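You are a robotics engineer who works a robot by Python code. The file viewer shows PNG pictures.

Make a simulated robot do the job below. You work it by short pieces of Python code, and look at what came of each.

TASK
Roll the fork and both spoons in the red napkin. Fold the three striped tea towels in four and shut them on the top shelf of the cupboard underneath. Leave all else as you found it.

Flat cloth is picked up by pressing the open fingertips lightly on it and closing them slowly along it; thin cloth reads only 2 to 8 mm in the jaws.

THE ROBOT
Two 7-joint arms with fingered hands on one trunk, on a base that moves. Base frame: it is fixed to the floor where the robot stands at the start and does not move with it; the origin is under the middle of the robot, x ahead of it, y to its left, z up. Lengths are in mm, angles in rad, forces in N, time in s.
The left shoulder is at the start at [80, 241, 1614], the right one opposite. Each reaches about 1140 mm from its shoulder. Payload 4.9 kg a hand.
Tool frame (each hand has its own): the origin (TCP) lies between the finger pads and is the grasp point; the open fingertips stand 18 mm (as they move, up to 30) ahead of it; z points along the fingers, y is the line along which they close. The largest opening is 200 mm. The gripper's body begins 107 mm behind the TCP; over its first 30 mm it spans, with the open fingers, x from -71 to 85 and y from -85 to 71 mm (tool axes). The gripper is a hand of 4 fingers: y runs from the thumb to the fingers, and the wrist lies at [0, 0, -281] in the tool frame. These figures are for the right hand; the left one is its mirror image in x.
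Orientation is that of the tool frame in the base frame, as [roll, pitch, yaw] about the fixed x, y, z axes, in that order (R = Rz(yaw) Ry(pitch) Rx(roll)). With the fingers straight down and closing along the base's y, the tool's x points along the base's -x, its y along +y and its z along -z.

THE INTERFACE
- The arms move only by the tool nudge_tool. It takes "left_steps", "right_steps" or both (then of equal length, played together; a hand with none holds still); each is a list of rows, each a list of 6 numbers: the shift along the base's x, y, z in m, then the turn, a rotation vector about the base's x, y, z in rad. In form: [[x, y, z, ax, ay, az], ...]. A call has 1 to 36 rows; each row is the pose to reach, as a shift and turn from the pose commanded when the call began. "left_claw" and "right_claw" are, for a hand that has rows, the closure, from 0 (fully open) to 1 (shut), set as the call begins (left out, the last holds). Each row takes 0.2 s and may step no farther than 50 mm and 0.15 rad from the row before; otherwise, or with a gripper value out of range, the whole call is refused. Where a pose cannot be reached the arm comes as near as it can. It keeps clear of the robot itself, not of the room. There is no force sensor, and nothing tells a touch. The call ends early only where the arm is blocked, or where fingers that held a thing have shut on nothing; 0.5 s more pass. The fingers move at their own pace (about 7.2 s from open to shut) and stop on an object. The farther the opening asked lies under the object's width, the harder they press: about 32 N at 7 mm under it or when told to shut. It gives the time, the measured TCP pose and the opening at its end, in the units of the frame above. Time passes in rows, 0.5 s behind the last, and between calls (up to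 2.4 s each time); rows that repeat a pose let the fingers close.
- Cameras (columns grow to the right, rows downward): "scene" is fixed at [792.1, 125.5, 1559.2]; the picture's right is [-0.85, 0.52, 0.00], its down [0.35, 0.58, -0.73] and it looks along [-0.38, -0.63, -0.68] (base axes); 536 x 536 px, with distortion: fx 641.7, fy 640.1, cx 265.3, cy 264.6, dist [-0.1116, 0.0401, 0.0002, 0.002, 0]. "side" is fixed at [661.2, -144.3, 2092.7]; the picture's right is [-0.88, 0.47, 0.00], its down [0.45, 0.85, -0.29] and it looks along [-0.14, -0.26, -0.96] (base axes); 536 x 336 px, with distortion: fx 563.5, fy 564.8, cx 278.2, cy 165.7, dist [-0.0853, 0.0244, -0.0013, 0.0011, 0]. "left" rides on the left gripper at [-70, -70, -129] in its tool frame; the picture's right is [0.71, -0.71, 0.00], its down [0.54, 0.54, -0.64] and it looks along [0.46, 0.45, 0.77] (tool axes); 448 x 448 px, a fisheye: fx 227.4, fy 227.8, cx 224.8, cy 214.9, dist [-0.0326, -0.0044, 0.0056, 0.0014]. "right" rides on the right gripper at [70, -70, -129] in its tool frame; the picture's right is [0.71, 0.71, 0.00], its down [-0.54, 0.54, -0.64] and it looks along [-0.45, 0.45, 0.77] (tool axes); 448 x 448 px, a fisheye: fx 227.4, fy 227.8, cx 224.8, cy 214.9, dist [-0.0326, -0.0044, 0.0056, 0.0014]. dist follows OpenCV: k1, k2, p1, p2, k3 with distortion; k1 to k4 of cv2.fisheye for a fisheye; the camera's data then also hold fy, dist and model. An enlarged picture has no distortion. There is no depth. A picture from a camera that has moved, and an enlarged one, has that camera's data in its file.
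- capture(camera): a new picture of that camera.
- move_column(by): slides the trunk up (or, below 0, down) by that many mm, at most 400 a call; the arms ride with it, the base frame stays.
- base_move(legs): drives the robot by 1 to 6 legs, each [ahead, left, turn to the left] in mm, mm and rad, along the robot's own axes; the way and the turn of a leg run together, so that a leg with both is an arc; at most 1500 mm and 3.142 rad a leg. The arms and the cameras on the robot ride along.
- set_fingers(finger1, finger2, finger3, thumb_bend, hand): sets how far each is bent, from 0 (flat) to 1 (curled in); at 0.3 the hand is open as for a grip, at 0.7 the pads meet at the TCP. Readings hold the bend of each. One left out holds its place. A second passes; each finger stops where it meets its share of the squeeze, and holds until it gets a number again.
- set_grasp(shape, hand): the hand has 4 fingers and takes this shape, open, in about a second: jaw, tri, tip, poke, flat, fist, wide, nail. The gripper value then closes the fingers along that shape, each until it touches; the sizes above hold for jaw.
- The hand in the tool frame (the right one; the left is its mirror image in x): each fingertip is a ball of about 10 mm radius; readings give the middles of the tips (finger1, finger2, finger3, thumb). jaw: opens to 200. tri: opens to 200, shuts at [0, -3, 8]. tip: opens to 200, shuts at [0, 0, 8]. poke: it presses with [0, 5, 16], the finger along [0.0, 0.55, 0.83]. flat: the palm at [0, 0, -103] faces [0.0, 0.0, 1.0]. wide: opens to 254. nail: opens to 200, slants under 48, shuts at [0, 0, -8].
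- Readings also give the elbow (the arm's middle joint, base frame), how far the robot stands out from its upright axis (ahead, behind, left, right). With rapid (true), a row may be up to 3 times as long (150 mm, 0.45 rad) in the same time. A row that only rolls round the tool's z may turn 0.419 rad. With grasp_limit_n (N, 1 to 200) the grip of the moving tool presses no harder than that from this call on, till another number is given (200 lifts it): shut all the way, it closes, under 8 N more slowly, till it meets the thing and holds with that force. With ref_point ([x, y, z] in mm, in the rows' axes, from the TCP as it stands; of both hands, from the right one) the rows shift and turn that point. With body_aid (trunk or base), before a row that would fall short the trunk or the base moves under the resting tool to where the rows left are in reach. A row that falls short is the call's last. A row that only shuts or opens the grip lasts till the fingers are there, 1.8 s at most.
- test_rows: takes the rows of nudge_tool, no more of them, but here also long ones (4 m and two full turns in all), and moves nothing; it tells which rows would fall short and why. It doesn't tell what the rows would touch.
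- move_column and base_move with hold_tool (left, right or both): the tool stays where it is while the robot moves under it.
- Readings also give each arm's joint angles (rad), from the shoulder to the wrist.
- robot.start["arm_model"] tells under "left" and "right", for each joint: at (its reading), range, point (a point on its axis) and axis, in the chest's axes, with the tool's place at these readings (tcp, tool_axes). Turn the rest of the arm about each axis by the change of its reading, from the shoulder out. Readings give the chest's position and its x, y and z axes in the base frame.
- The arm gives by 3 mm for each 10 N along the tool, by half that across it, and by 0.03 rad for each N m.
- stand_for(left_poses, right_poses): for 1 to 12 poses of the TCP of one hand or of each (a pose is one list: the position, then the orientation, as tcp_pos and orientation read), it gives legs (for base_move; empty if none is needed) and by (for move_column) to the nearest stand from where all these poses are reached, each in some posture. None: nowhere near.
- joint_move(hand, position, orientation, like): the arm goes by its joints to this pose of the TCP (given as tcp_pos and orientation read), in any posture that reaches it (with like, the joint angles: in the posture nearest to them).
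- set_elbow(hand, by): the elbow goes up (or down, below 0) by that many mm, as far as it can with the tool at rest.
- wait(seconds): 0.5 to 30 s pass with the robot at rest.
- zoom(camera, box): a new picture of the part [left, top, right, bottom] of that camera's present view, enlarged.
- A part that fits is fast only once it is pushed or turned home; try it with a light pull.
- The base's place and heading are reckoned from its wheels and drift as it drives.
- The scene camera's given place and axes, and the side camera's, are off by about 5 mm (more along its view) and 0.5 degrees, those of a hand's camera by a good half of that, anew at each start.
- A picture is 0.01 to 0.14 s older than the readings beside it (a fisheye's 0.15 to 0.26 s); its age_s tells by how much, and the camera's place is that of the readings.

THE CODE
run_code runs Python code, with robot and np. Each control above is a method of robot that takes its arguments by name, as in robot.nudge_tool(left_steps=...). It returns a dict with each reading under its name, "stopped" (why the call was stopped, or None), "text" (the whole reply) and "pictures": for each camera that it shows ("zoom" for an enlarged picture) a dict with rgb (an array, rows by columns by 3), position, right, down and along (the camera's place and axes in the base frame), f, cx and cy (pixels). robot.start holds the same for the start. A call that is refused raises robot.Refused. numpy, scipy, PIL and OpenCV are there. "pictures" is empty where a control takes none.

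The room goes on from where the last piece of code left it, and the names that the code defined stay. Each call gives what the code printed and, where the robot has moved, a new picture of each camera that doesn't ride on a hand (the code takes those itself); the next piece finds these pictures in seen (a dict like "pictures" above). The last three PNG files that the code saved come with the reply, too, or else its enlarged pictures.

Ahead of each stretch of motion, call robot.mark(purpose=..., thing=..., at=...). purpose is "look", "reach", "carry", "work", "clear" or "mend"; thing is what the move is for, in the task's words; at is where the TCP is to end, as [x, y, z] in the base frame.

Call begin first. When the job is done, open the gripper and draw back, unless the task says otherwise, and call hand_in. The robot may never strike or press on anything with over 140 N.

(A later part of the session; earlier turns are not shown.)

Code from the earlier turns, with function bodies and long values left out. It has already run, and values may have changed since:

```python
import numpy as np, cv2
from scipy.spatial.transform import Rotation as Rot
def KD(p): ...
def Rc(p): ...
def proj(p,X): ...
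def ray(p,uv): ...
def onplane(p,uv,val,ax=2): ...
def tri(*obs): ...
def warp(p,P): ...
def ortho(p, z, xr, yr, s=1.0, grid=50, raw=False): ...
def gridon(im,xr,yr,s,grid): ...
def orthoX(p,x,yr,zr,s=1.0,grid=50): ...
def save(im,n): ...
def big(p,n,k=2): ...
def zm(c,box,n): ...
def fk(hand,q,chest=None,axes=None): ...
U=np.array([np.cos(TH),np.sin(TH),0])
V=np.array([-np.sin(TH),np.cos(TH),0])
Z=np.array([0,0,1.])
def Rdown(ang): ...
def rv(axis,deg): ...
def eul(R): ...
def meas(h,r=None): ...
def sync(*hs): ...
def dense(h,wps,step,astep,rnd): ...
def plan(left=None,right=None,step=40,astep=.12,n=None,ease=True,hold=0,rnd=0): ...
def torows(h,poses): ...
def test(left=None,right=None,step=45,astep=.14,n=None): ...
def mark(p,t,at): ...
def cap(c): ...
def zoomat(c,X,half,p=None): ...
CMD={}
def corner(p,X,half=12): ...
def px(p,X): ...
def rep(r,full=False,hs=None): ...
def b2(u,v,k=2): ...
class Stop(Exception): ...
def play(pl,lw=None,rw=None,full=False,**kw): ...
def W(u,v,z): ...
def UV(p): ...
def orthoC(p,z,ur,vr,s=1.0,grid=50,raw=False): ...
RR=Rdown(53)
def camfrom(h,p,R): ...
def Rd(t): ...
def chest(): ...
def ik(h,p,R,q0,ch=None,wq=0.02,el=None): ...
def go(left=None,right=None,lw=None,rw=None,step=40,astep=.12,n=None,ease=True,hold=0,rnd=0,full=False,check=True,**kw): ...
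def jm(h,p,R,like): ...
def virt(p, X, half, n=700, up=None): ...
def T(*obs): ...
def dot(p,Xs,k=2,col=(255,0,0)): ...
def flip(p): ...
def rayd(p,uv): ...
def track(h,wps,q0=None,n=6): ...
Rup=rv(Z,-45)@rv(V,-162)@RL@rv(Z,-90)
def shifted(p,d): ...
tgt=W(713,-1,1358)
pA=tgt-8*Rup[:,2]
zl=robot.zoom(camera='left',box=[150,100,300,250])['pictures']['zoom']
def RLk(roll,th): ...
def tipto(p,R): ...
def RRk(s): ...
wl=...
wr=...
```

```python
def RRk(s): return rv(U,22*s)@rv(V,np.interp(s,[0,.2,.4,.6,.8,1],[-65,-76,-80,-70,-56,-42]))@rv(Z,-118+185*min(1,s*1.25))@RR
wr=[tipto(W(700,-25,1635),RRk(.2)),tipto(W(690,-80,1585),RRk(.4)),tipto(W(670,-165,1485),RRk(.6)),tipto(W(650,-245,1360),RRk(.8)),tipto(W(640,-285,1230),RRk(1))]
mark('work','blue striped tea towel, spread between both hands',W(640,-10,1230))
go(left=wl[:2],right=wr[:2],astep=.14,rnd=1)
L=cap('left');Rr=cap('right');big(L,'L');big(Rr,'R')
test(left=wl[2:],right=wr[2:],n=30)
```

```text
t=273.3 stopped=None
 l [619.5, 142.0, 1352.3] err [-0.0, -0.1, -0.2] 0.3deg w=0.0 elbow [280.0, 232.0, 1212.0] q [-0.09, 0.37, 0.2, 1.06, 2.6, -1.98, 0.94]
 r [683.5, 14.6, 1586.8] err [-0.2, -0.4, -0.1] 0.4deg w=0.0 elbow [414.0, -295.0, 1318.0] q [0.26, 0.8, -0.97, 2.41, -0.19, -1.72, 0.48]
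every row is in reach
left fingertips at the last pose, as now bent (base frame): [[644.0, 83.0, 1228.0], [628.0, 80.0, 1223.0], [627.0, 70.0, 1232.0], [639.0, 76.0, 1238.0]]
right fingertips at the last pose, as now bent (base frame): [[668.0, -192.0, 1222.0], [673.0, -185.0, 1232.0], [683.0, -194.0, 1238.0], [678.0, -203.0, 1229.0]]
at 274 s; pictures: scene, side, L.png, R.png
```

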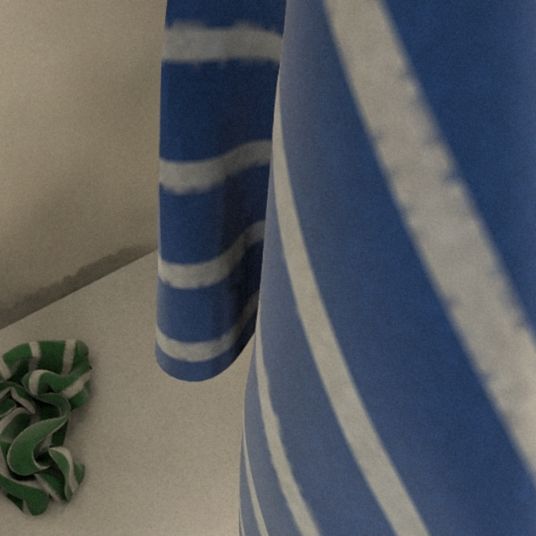

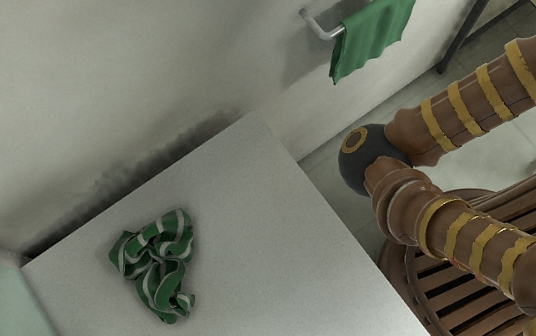

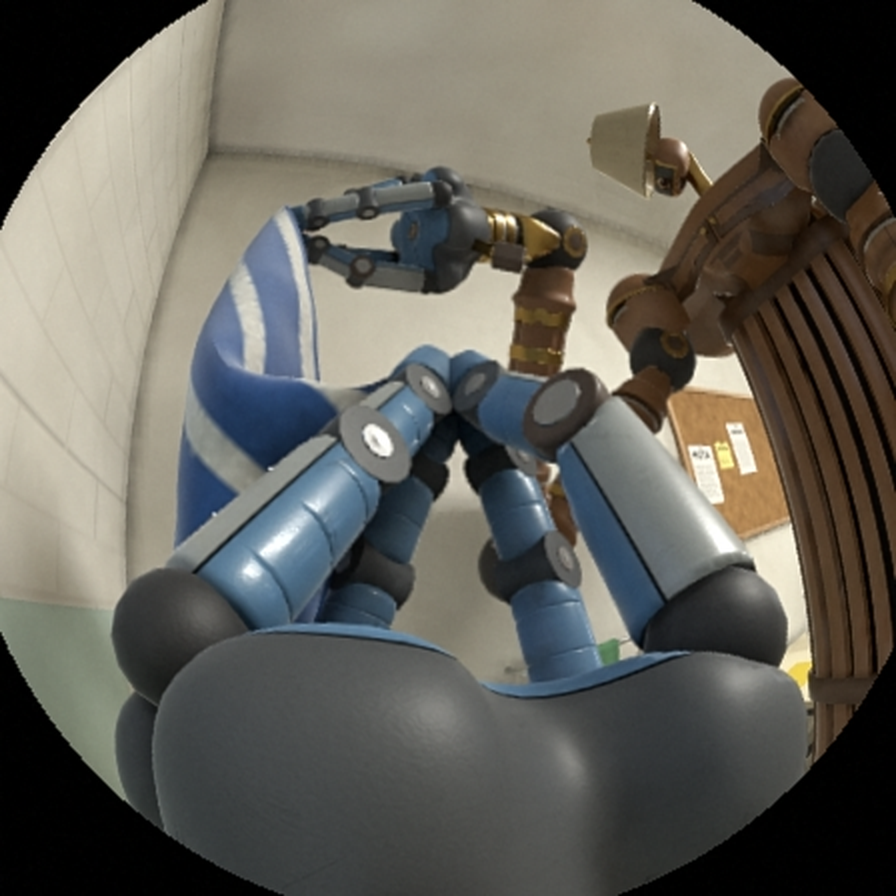

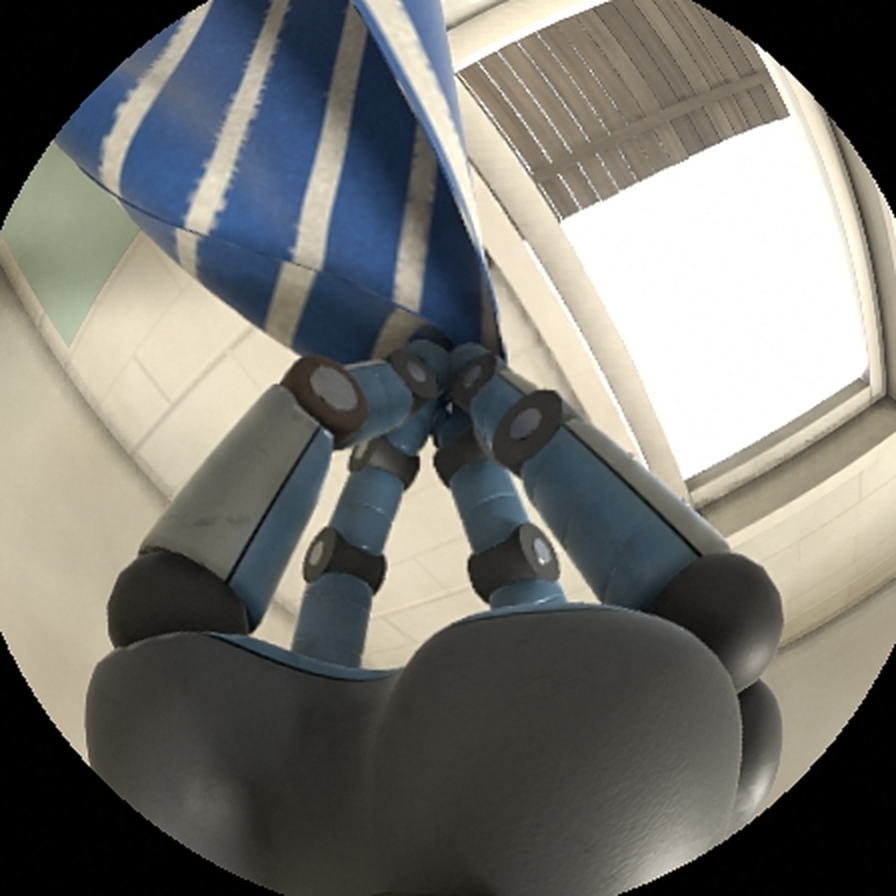

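```python
go(left=wl[2:],right=wr[2:],astep=.13,rnd=1,hold=2)
```

```text
t=280.4 stopped=None
 l [631.4, 86.4, 1236.3] err [0.2, -0.5, -0.5] 0.1deg w=0.0 elbow [185.0, 255.0, 1178.0] q [0.16, 0.14, -0.07, 2.12, 0.85, -1.74, 2.5]
 r [666.3, -197.1, 1237.6] err [-0.3, 0.1, 0.0] 0.2deg w=0.0 elbow [205.9, -600.0, 1376.0] q [1.34, 1.03, -1.77, 2.24, 0.71, -1.01, -0.98]
at 280 s; pictures: scene, side
```

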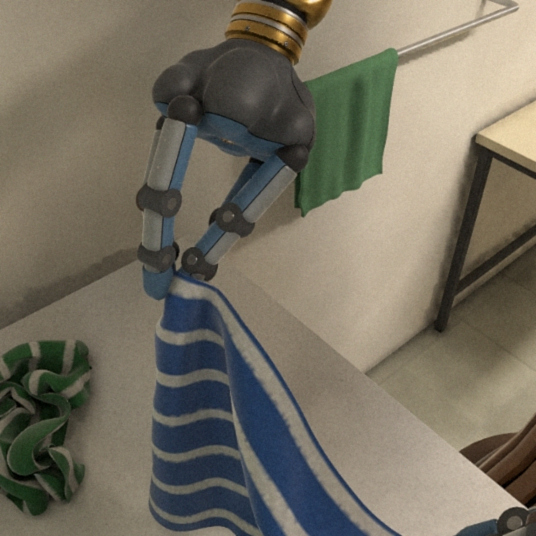

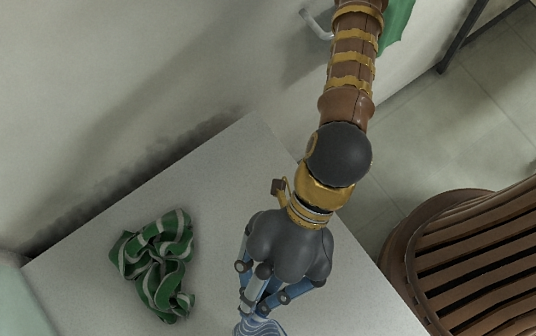

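```python
L=cap('left');Rr=cap('right');S=cap('scene');big(S,'S');big(L,'L');big(Rr,'R')
```

```text
at 282 s; pictures: S.png, L.png, R.png
```

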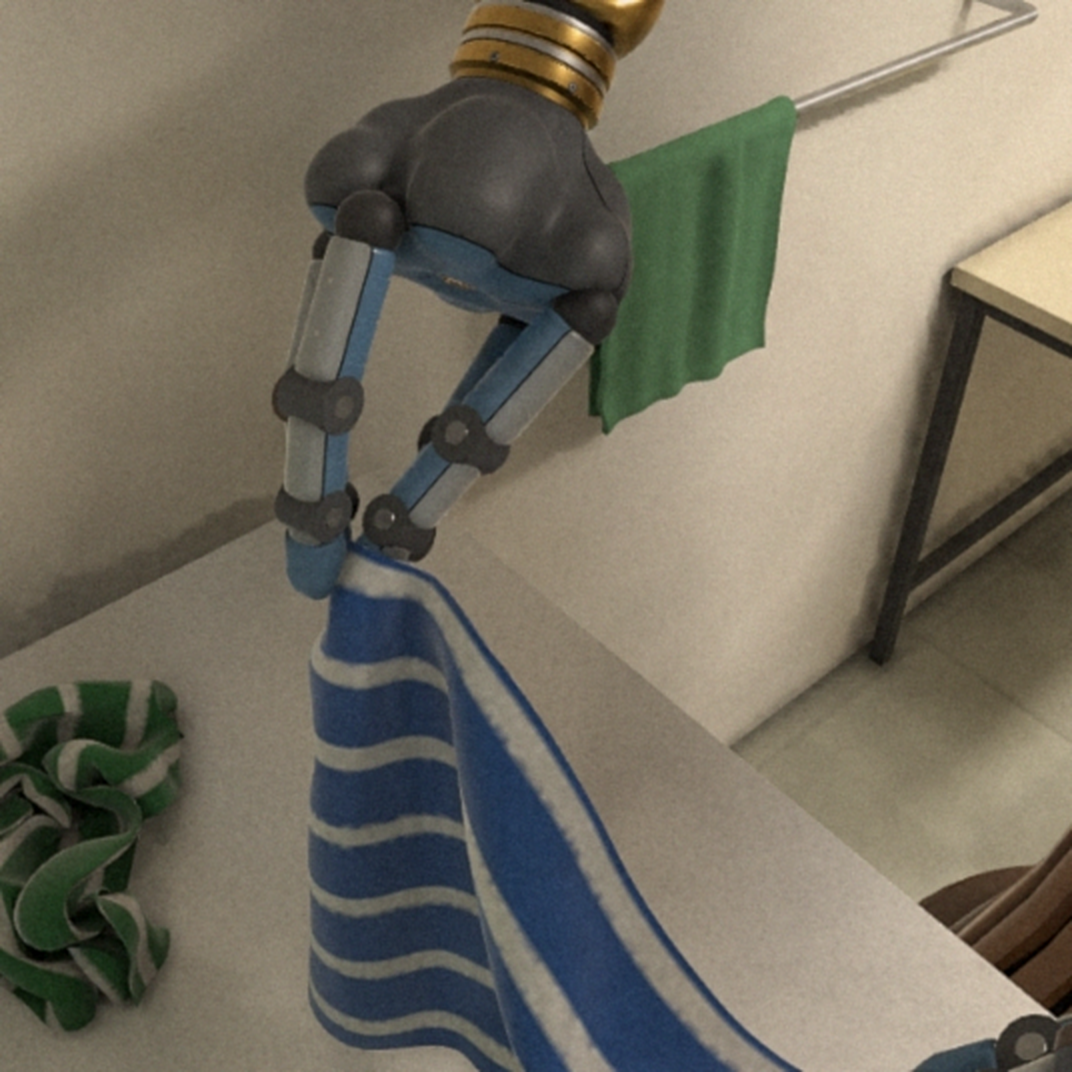

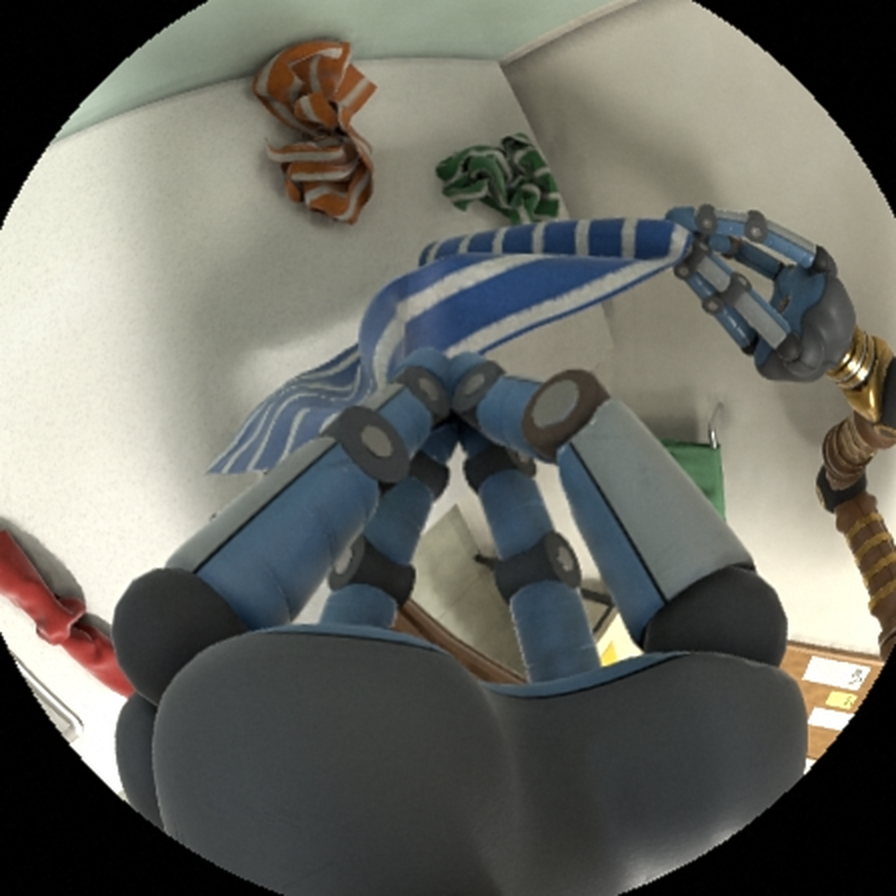

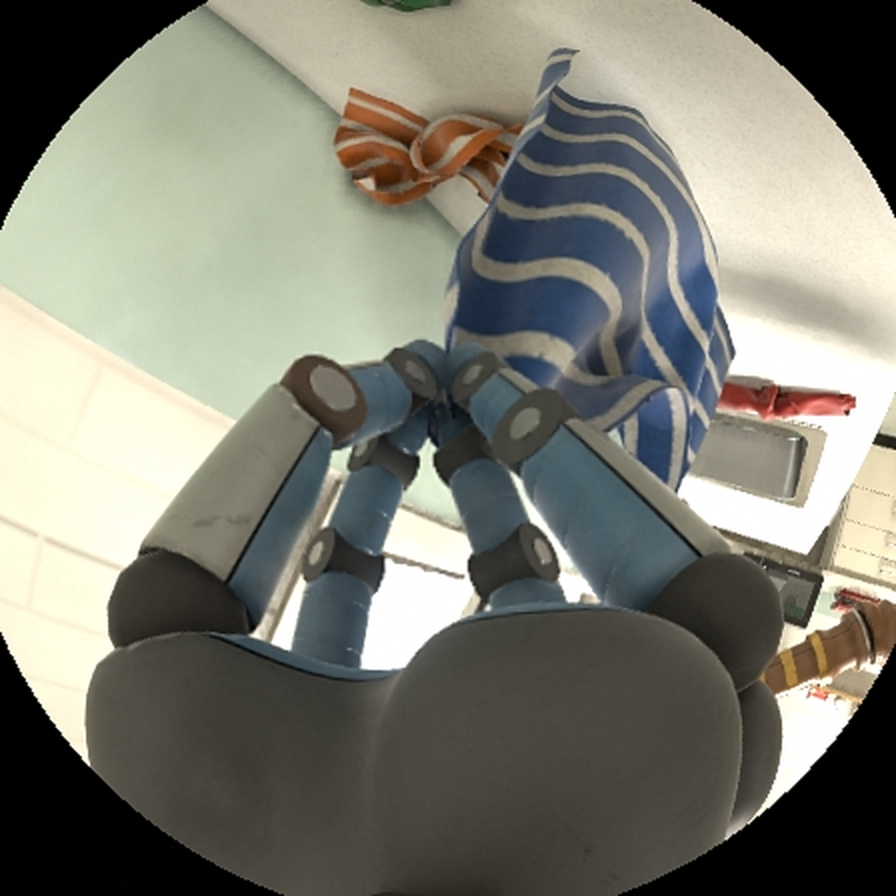

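```python
def curve3d(pa,ca,pb,cb):
    # points of curve ca (2x px in pa) matched to polyline cb in pb by least ray distance
    cb=np.array(cb,float);t=np.linspace(0,len(cb)-1,200)
    dense=np.c_[np.interp(t,range(len(cb)),cb[:,0]),np.interp(t,range(len(cb)),cb[:,1])]
    out=[]
    for a in ca:
        rs=[T((pa,a),(pb,tuple(b))) for b in dense]
        i=int(np.argmin([r[1][0] for r in rs]));out.append(rs[i][0]);print(UV(rs[i][0]).round(0),rs[i][1])
    return np.array(out)
hemL=[(690,258),(640,281),(600,298),(560,316),(520,335),(480,354),(455,362)]
c=curve3d(S,[(400,560),(440,585),(500,670),(570,780),(640,900),(720,1005),(795,1068)],L,hemL)
tl=CMD['left'][0]+11*CMD['left'][1][:,2];tr=CMD['right'][0]+11*CMD['right'][1][:,2]
c2=np.vstack([tr,c,tl]);print(np.linalg.norm(np.diff(c2,axis=0),axis=1).sum())
print('B',UV(T((L,(206,473)),(Rr,(733,350)))[0]))
for zz in (950,970,990): print(UV(onplane(L,b2(206,473),zz)).round(0),UV(onplane(Rr,b2(580,50),zz)).round(0),UV(onplane(S,b2(350,1048),zz)).round(0))
print(UV(tl),UV(tr))
```

```text
[ 596. -324. 1179.] [0.1, 0.1]
[ 611. -273. 1213.] [0.1, 0.1]
[ 612. -234. 1199.] [0.1, 0.1]
[ 611. -195. 1171.] [0.1, 0.1]
[ 604. -161. 1123.] [0.1, 0.1]
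[ 612. -110. 1126.] [0.1, 0.1]
[ 628.  -67. 1169.] [0.1, 0.1]
487.1387852699298
B [618.4  64.8 983. ]
[610.  64. 950.] [ 668. -293.  950.] [ 693. -259.  950.]
[614.  65. 970.] [ 659. -300.  970.] [ 696. -250.  970.]
[618.  66. 990.] [ 649. -306.  990.] [ 700. -242.  990.]
[ 640.  -10. 1230.] [ 640. -285. 1230.]
at 282 s; pictures: none, as the robot has not moved
```

```python
def onU(p,uv,u):
    c,d=rayd(p,uv);return c+d*(u-c@U)/(d@U)
for u in (620,630,640):
    c=np.array([onU(S,a,u) for a in [(400,560),(440,585),(500,670),(570,780),(640,900),(720,1005),(795,1068)]])
    c2=np.vstack([tr,c,tl]);print(u,[UV(x).round(0).tolist() for x in c],np.linalg.norm(np.diff(c2,axis=0),axis=1).sum())
print(np.array(proj(S,tr))*2,np.array(proj(S,tl))*2)
zl=robot.zoom(camera='left',box=[160,50,380,270])['pictures']['zoom'];save(dot(zl,[tr+(tl-tr)*s for s in np.linspace(0,1,12)]),'zl')
save(dot(S,[tr+(tl-tr)*s for s in np.linspace(0,1,12)]),'S')
```

```text
620 [[620.0, -285.0, 1223.0], [620.0, -259.0, 1230.0], [620.0, -224.0, 1214.0], [620.0, -185.0, 1189.0], [620.0, -147.0, 1159.0], [620.0, -105.0, 1143.0], [620.0, -71.0, 1150.0]] 362.645727470632
630 [[630.0, -268.0, 1241.0], [630.0, -244.0, 1248.0], [630.0, -211.0, 1233.0], [630.0, -174.0, 1210.0], [630.0, -138.0, 1181.0], [630.0, -98.0, 1166.0], [630.0, -66.0, 1173.0]] 329.4579581812617
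640 [[640.0, -252.0, 1260.0], [640.0, -229.0, 1266.0], [640.0, -198.0, 1252.0], [640.0, -164.0, 1230.0], [640.0, -129.0, 1203.0], [640.0, -92.0, 1189.0], [640.0, -62.0, 1195.0]] 319.67874773701067
[352.86666435 569.01268111] [ 965.79513633 1156.86285113]
at 283 s; pictures: zl.png, S.png
```

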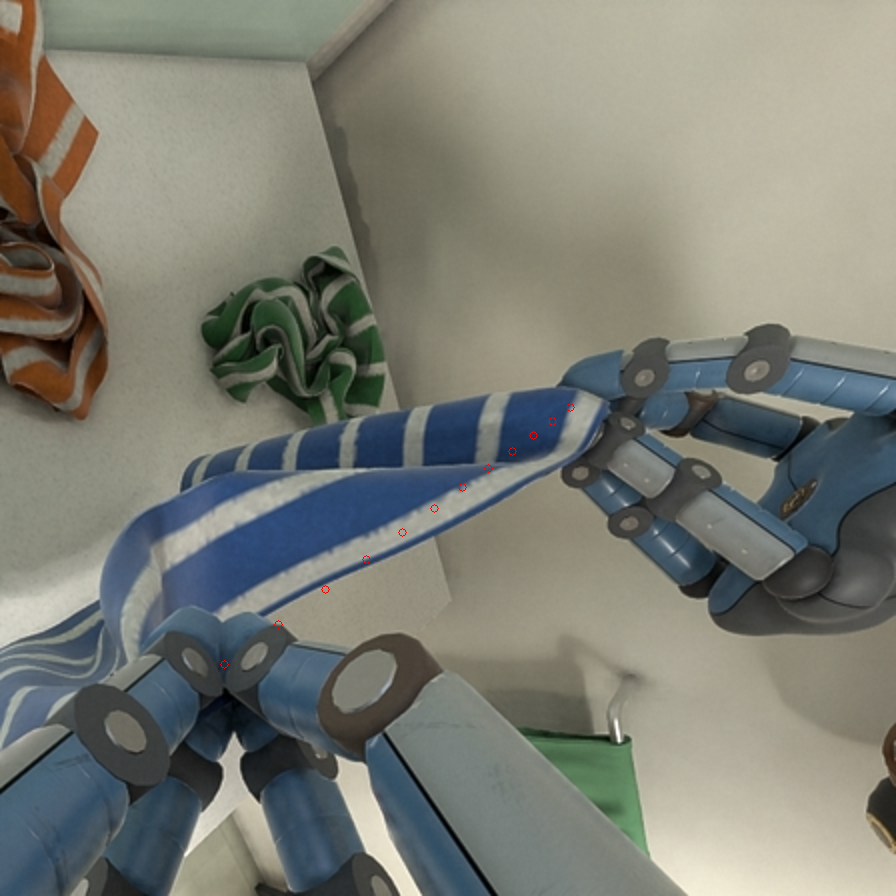

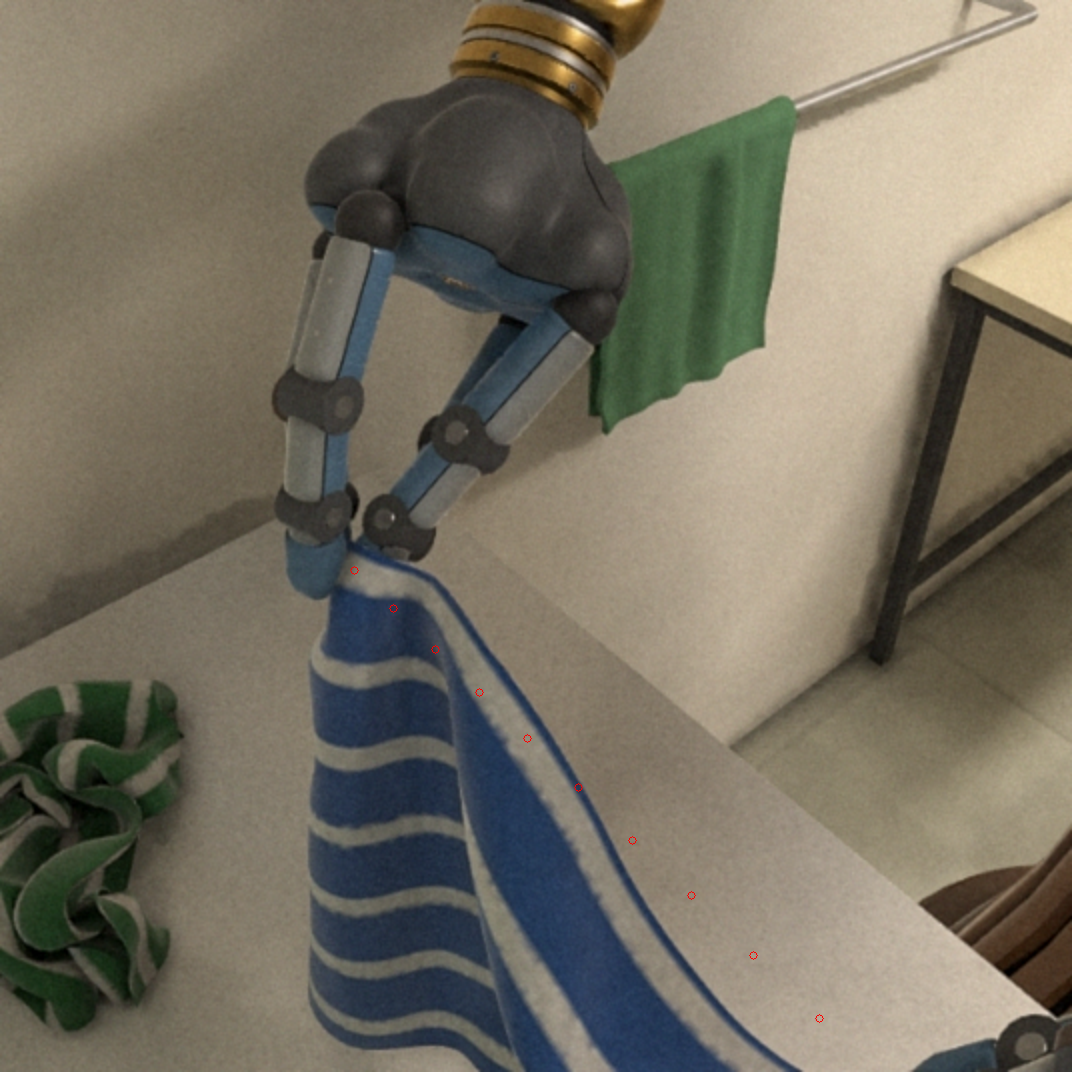

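```python
RLh=rv(V,-42)@RLk(-220,160); RRh=rv(V,-45)@rv(U,10)@rv(Z,70)@RR
wl=[tipto(W(530,105,1215),RLh)];wr=[tipto(W(530,-230,1215),RRh)]
track('left',wl);track('right',wr)
mark('work','blue striped tea towel, spread between both hands',wl[0][0])
go(left=wl,right=wr,step=25,hold=2)
```

```text
left [ 524.  112. 1222.] [ 0.27 -0.27  0.06  2.5   0.79 -1.63  2.12] 0.0 0.0 [   4.  225. 1172.]
right [ 522. -232. 1223.] [ 1.42  1.02 -2.06  2.52  0.3  -1.2  -0.99] 0.0 0.0 [ 175. -599. 1365.]
t=285.1 stopped=None
 l [503.8, 183.6, 1221.2] err [0.0, -0.1, -0.4] 0.2deg w=0.0 elbow [3.0, 221.0, 1171.0] q [0.28, -0.27, 0.06, 2.5, 0.8, -1.64, 2.12]
 r [549.4, -156.6, 1223.3] err [-0.1, 0.4, 0.6] 0.2deg w=0.0 elbow [180.0, -600.0, 1362.0] q [1.4, 1.02, -2.05, 2.53, 0.3, -1.22, -0.98]
at 285 s; pictures: scene, side
```

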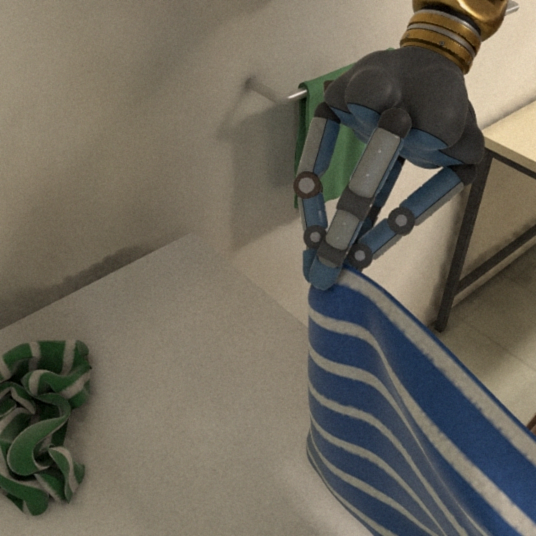

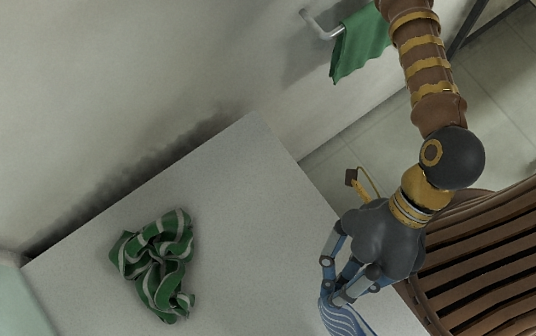

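```python
L=cap('left');Rr=cap('right');S=cap('scene')
def tips(): return [CMD[h][0]+11*CMD[h][1][:,2] for h in ('left','right')]
tl,tr=tips()
ln=[tr+(tl-tr)*s for s in np.linspace(0,1,12)]
save(dot(S,ln),'S');save(dot(L,ln),'L');save(dot(Rr,ln),'R')
```

```text
at 287 s; pictures: S.png, L.png, R.png
```

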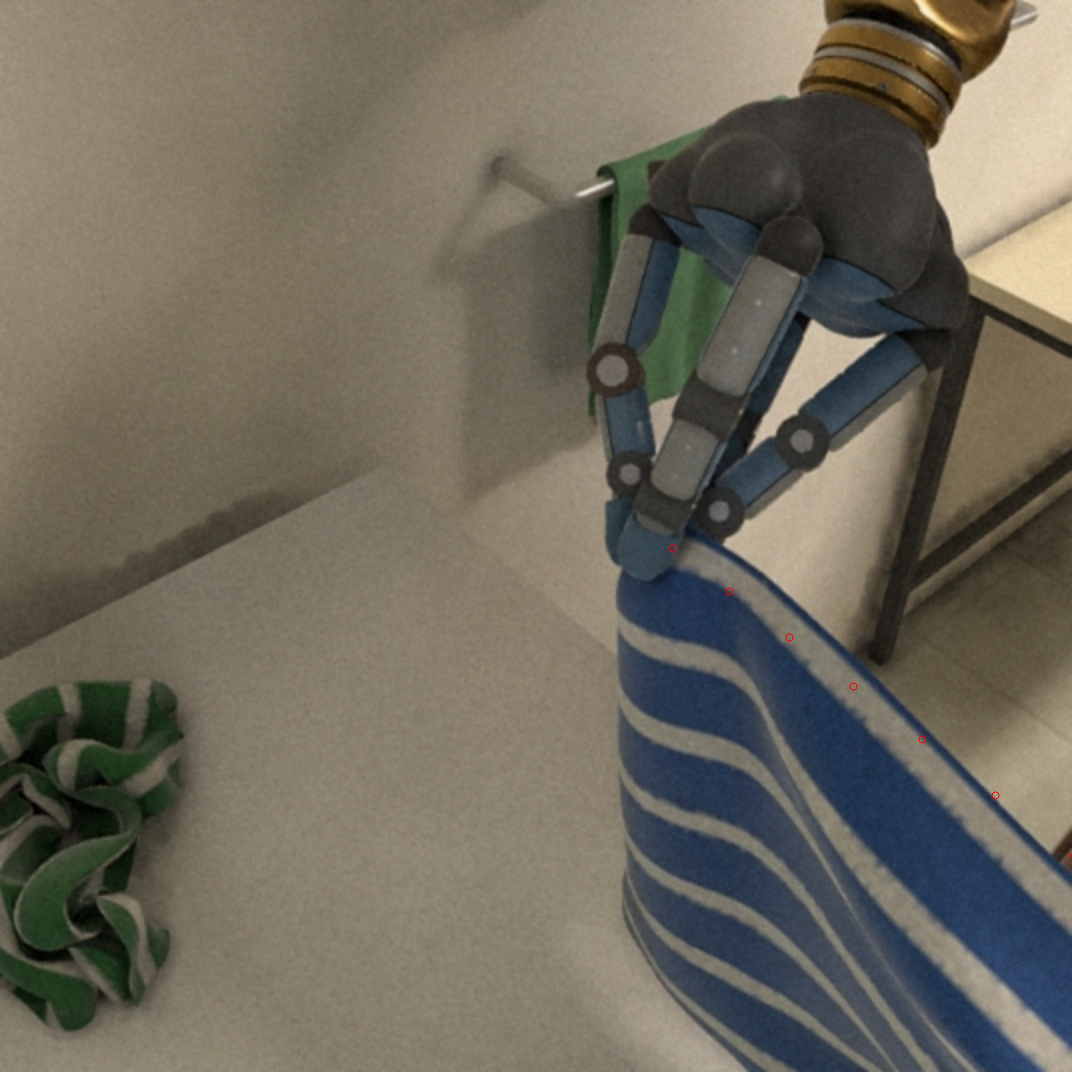

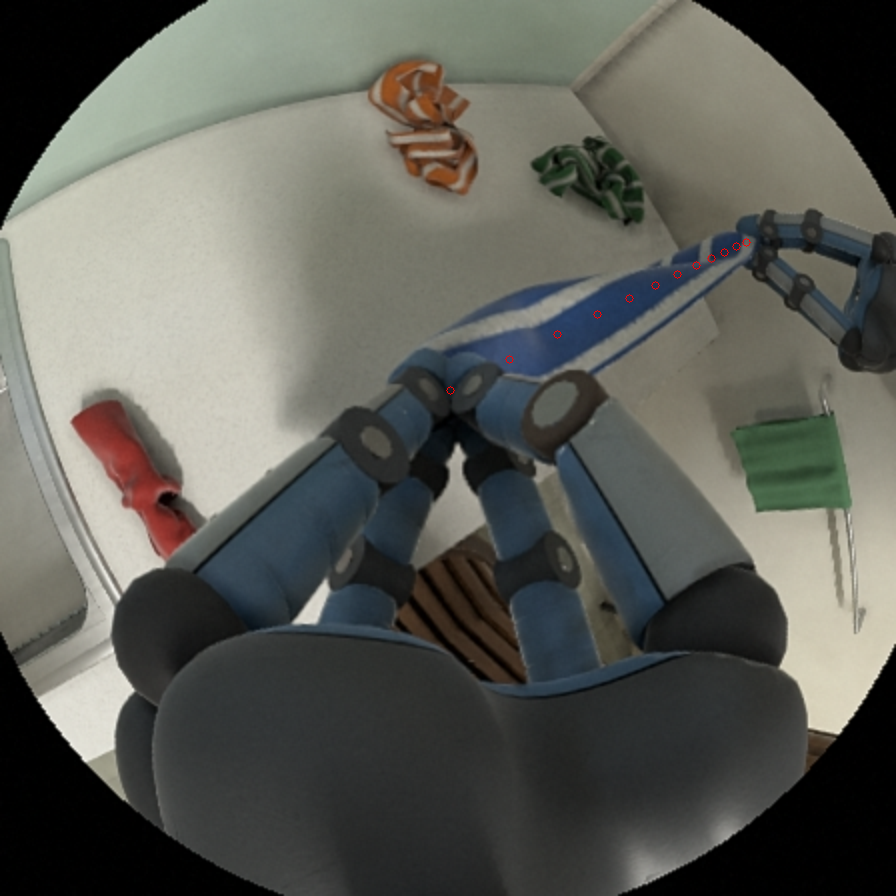

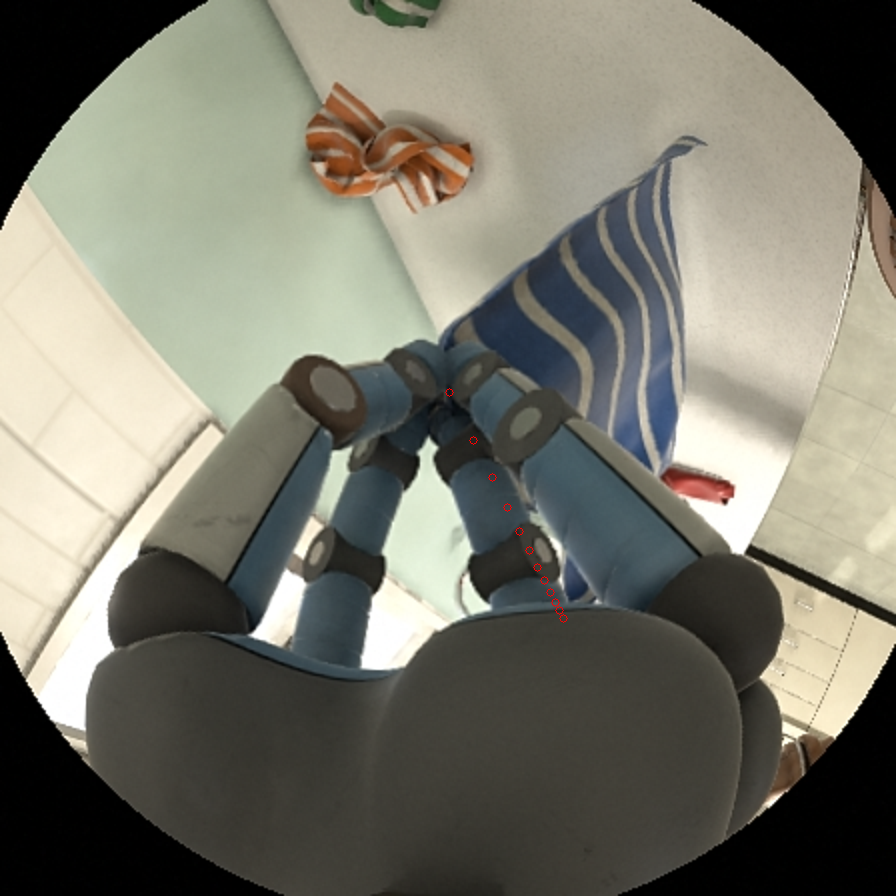

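```python
mark('work','blue striped tea towel, elbow clear of the wall rail',CMD['right'][0])
r=robot.set_elbow(hand='right',by=-110);rep(r,hs=['left','right'])
print(r['text'][:300])
RLm=rv(V,-25)@RLk(-220,163); RRm=rv(V,-25)@rv(U,8)@rv(Z,70)@RR
def both(u,z,half=175,vc=-60,s=1):
    Rl=Rot.from_rotvec(s*Rot.from_matrix(RLm@RLh.T).as_rotvec()).as_matrix()@RLh
    Rr_=Rot.from_rotvec(s*Rot.from_matrix(RRm@RRh.T).as_rotvec()).as_matrix()@RRh
    return tipto(W(u,vc+half,z),Rl),tipto(W(u,vc-half,z),Rr_)
path=[both(530,1172,175,s=.1),both(575,1120,176,s=.3),both(650,1060,176,s=.6),both(725,1015,176,s=1)]
wl=[p[0] for p in path];wr=[p[1] for p in path]
track('left',wl);track('right',wr);test(left=wl,right=wr)
for zz in (950,970,990): print(UV(onplane(Rr,b2(707,143),zz)).round(0))
```

```text
t=288.2 stopped=None
 l [503.2, 184.0, 1221.9] err [-0.6, 0.3, 0.3] 0.2deg w=0.0 elbow [3.0, 221.0, 1172.0] q [0.28, -0.27, 0.06, 2.5, 0.8, -1.64, 2.12]
 r [549.3, -156.4, 1223.1] err [-0.2, 0.6, 0.4] 0.2deg w=0.0 elbow [108.0, -522.0, 1265.0] q [1.6, 0.72, -2.04, 2.52, 0.32, -1.33, -1.34]
t: 288.2
left_tcp_pos: [503.2, 184.0, 1221.9]
left_orientation: [-2.234, 0.201, -2.468]
left_gripper_width: 0.0
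left_shape: jaw
left_bend: [0.66, 0.67, 0.66, 0.7]
left_fingertips: [[-8.6, 0.9, 13.5], [5.3, 9.5, 12.8], [13.1, -1.1, 12.6], [0.5, -8.3, 10.5]]
left_joint angles: [0.281, -0.269, 0.063, 2
left [ 525.  122. 1179.] [ 0.28 -0.3   0.07  2.42  0.78 -1.58  2.05] 0.0 0.0 [ -11.  221. 1174.]
left [ 570.  123. 1127.] [ 0.26 -0.21  0.05  2.24  0.74 -1.54  2.04] 0.0 0.0 [  26.  232. 1168.]
left [ 646.  122. 1068.] [ 0.25 -0.04  0.03  1.96  0.69 -1.5   2.05] 0.0 0.0 [ 100.  251. 1165.]
left [ 722.  122. 1023.] [ 0.23  0.16  0.01  1.65  0.64 -1.49  2.08] 0.0 0.0 [ 187.  270. 1178.]
right [ 523. -237. 1180.] [ 1.65  0.74 -2.11  2.44  0.32 -1.24 -1.35] 0.0 0.0 [  93. -523. 1270.]
right [ 568. -238. 1128.] [ 1.52  0.68 -2.01  2.26  0.36 -1.22 -1.39] 0.0 0.0 [ 131. -501. 1256.]
right [ 644. -238. 1069.] [ 1.22  0.63 -1.76  1.96  0.45 -1.21 -1.44] 0.0 0.0 [ 206. -466. 1251.]
right [ 720. -238. 1025.] [ 0.87  0.72 -1.53  1.62  0.61 -1.19 -1.46] 0.0 0.0 [ 302. -437. 1281.]
every row is in reach
left fingertips at the last pose, as now bent (base frame): [[709.0, 221.0, 1013.0], [694.0, 217.0, 1007.0], [693.0, 206.0, 1015.0], [705.0, 212.0, 1021.0]]
right fingertips at the last pose, as now bent (base frame): [[744.0, -137.0, 1009.0], [749.0, -126.0, 1015.0], [762.0, -131.0, 1021.0], [757.0, -142.0, 1016.0]]
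[ 503. -238.  950.]
[ 498. -244.  970.]
[ 492. -251.  990.]
at 289 s; pictures: scene, side
```

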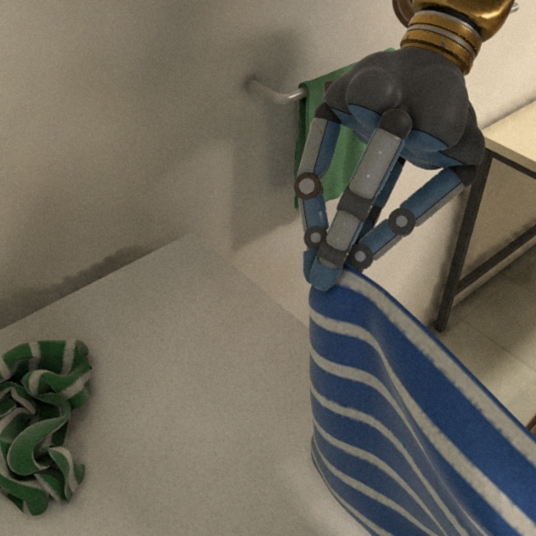

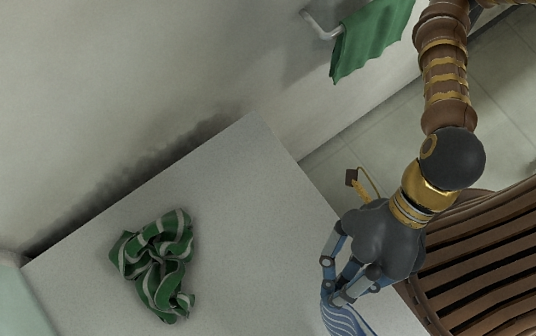

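```python
path=[both(535,1172,174,s=.1),both(595,1135,176,s=.3),both(670,1072,176,s=.6),both(745,1010,176,s=1)]
wl=[p[0] for p in path];wr=[p[1] for p in path]
mark('work','blue striped tea towel, first fold: lay the lower half',wl[-1][0])
go(left=wl,right=wr,step=25,rnd=1,hold=1)
L=cap('left');Rr=cap('right');S=cap('scene')
big(S,'S');big(L,'L');big(Rr,'R')
```

```text
t=293.1 stopped=None
 l [716.9, 224.5, 1019.0] err [-0.3, 0.2, 0.7] 0.2deg w=0.0 elbow [200.1, 270.0, 1182.0] q [0.23, 0.19, 0.02, 1.61, 0.65, -1.48, 2.06]
 r [766.1, -132.2, 1020.1] err [-0.1, -0.0, 0.2] 0.3deg w=0.0 elbow [313.0, -428.0, 1277.0] q [0.82, 0.71, -1.47, 1.58, 0.6, -1.2, -1.47]
at 293 s; pictures: scene, side, S.png, L.png, R.png
```

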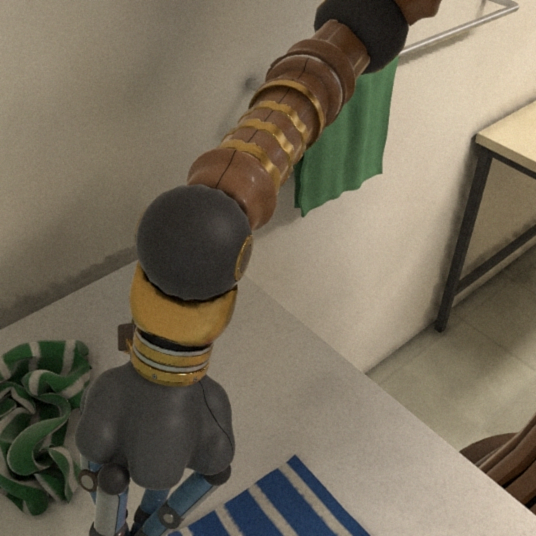

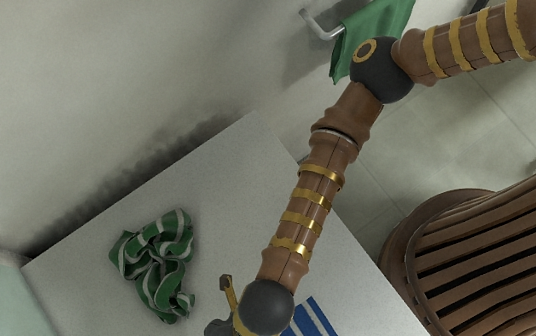

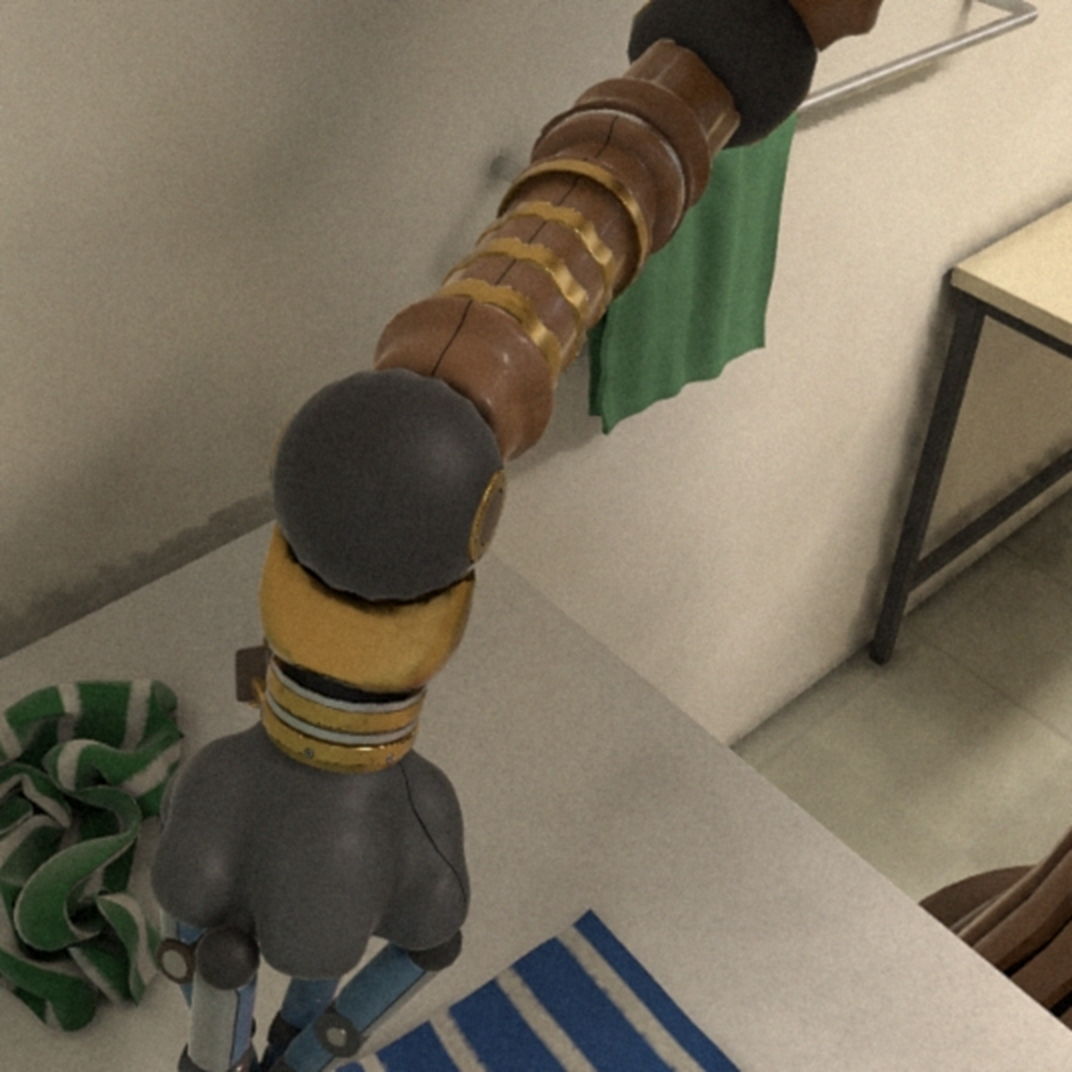

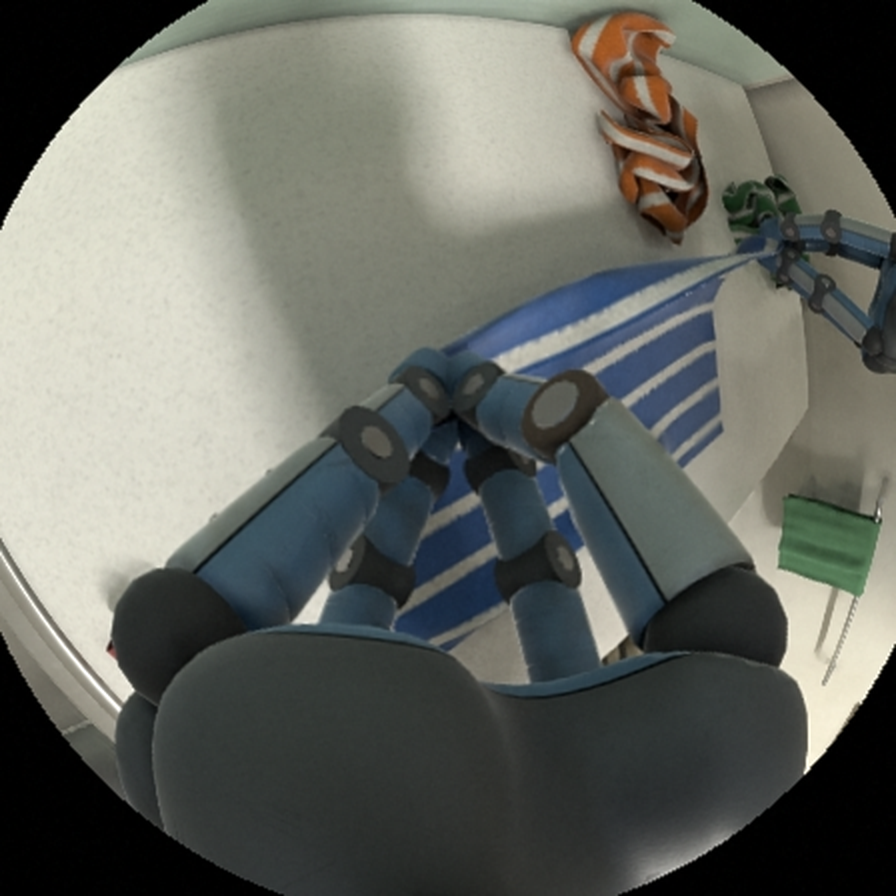

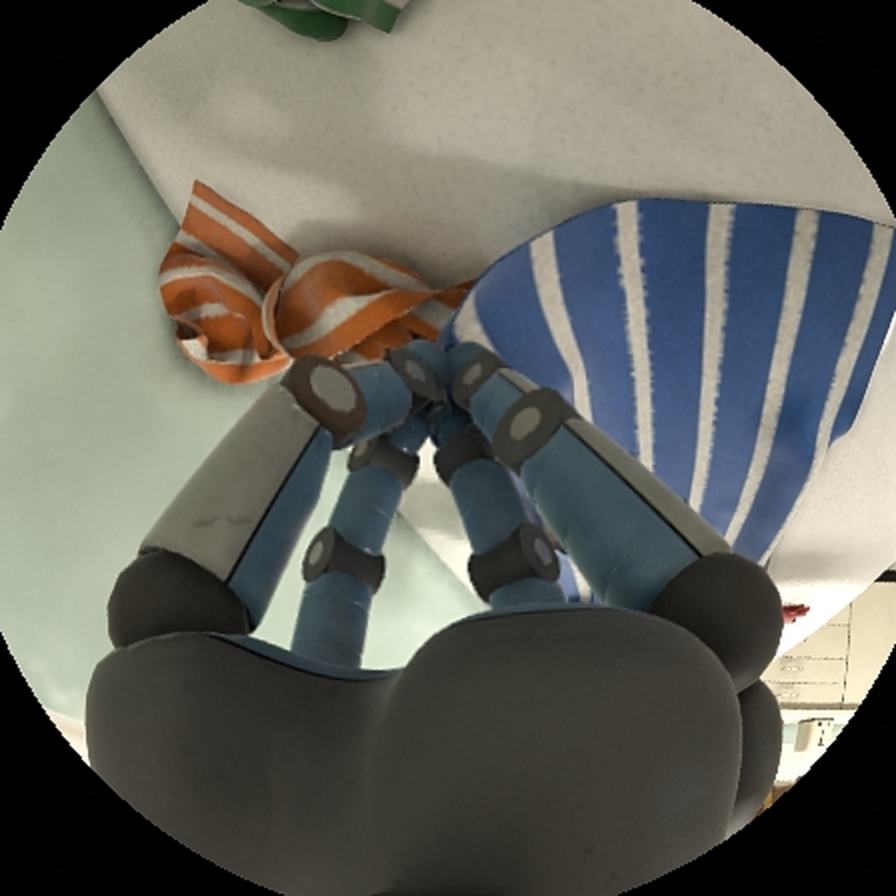

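```python
a=orthoC(L,913,(480,800),(-320,220),s=2.2);b=orthoC(Rr,913,(480,800),(-320,220),s=2.2)
save(np.vstack([a,b]),'o')
big(robot.zoom(camera='right',box=[340,160,448,290])['pictures']['zoom'],'zr')
print(UV(onplane(S,b2(590,909),913)),UV(onplane(S,b2(738,1072),913)),UV(onplane(L,b2(722,431),913)))
```

```text
[ 534.1 -259.   913. ] [ 538.7 -138.1  913. ] [ 532.5 -252.5  913. ]
at 294 s; pictures: o.png, zr.png
```

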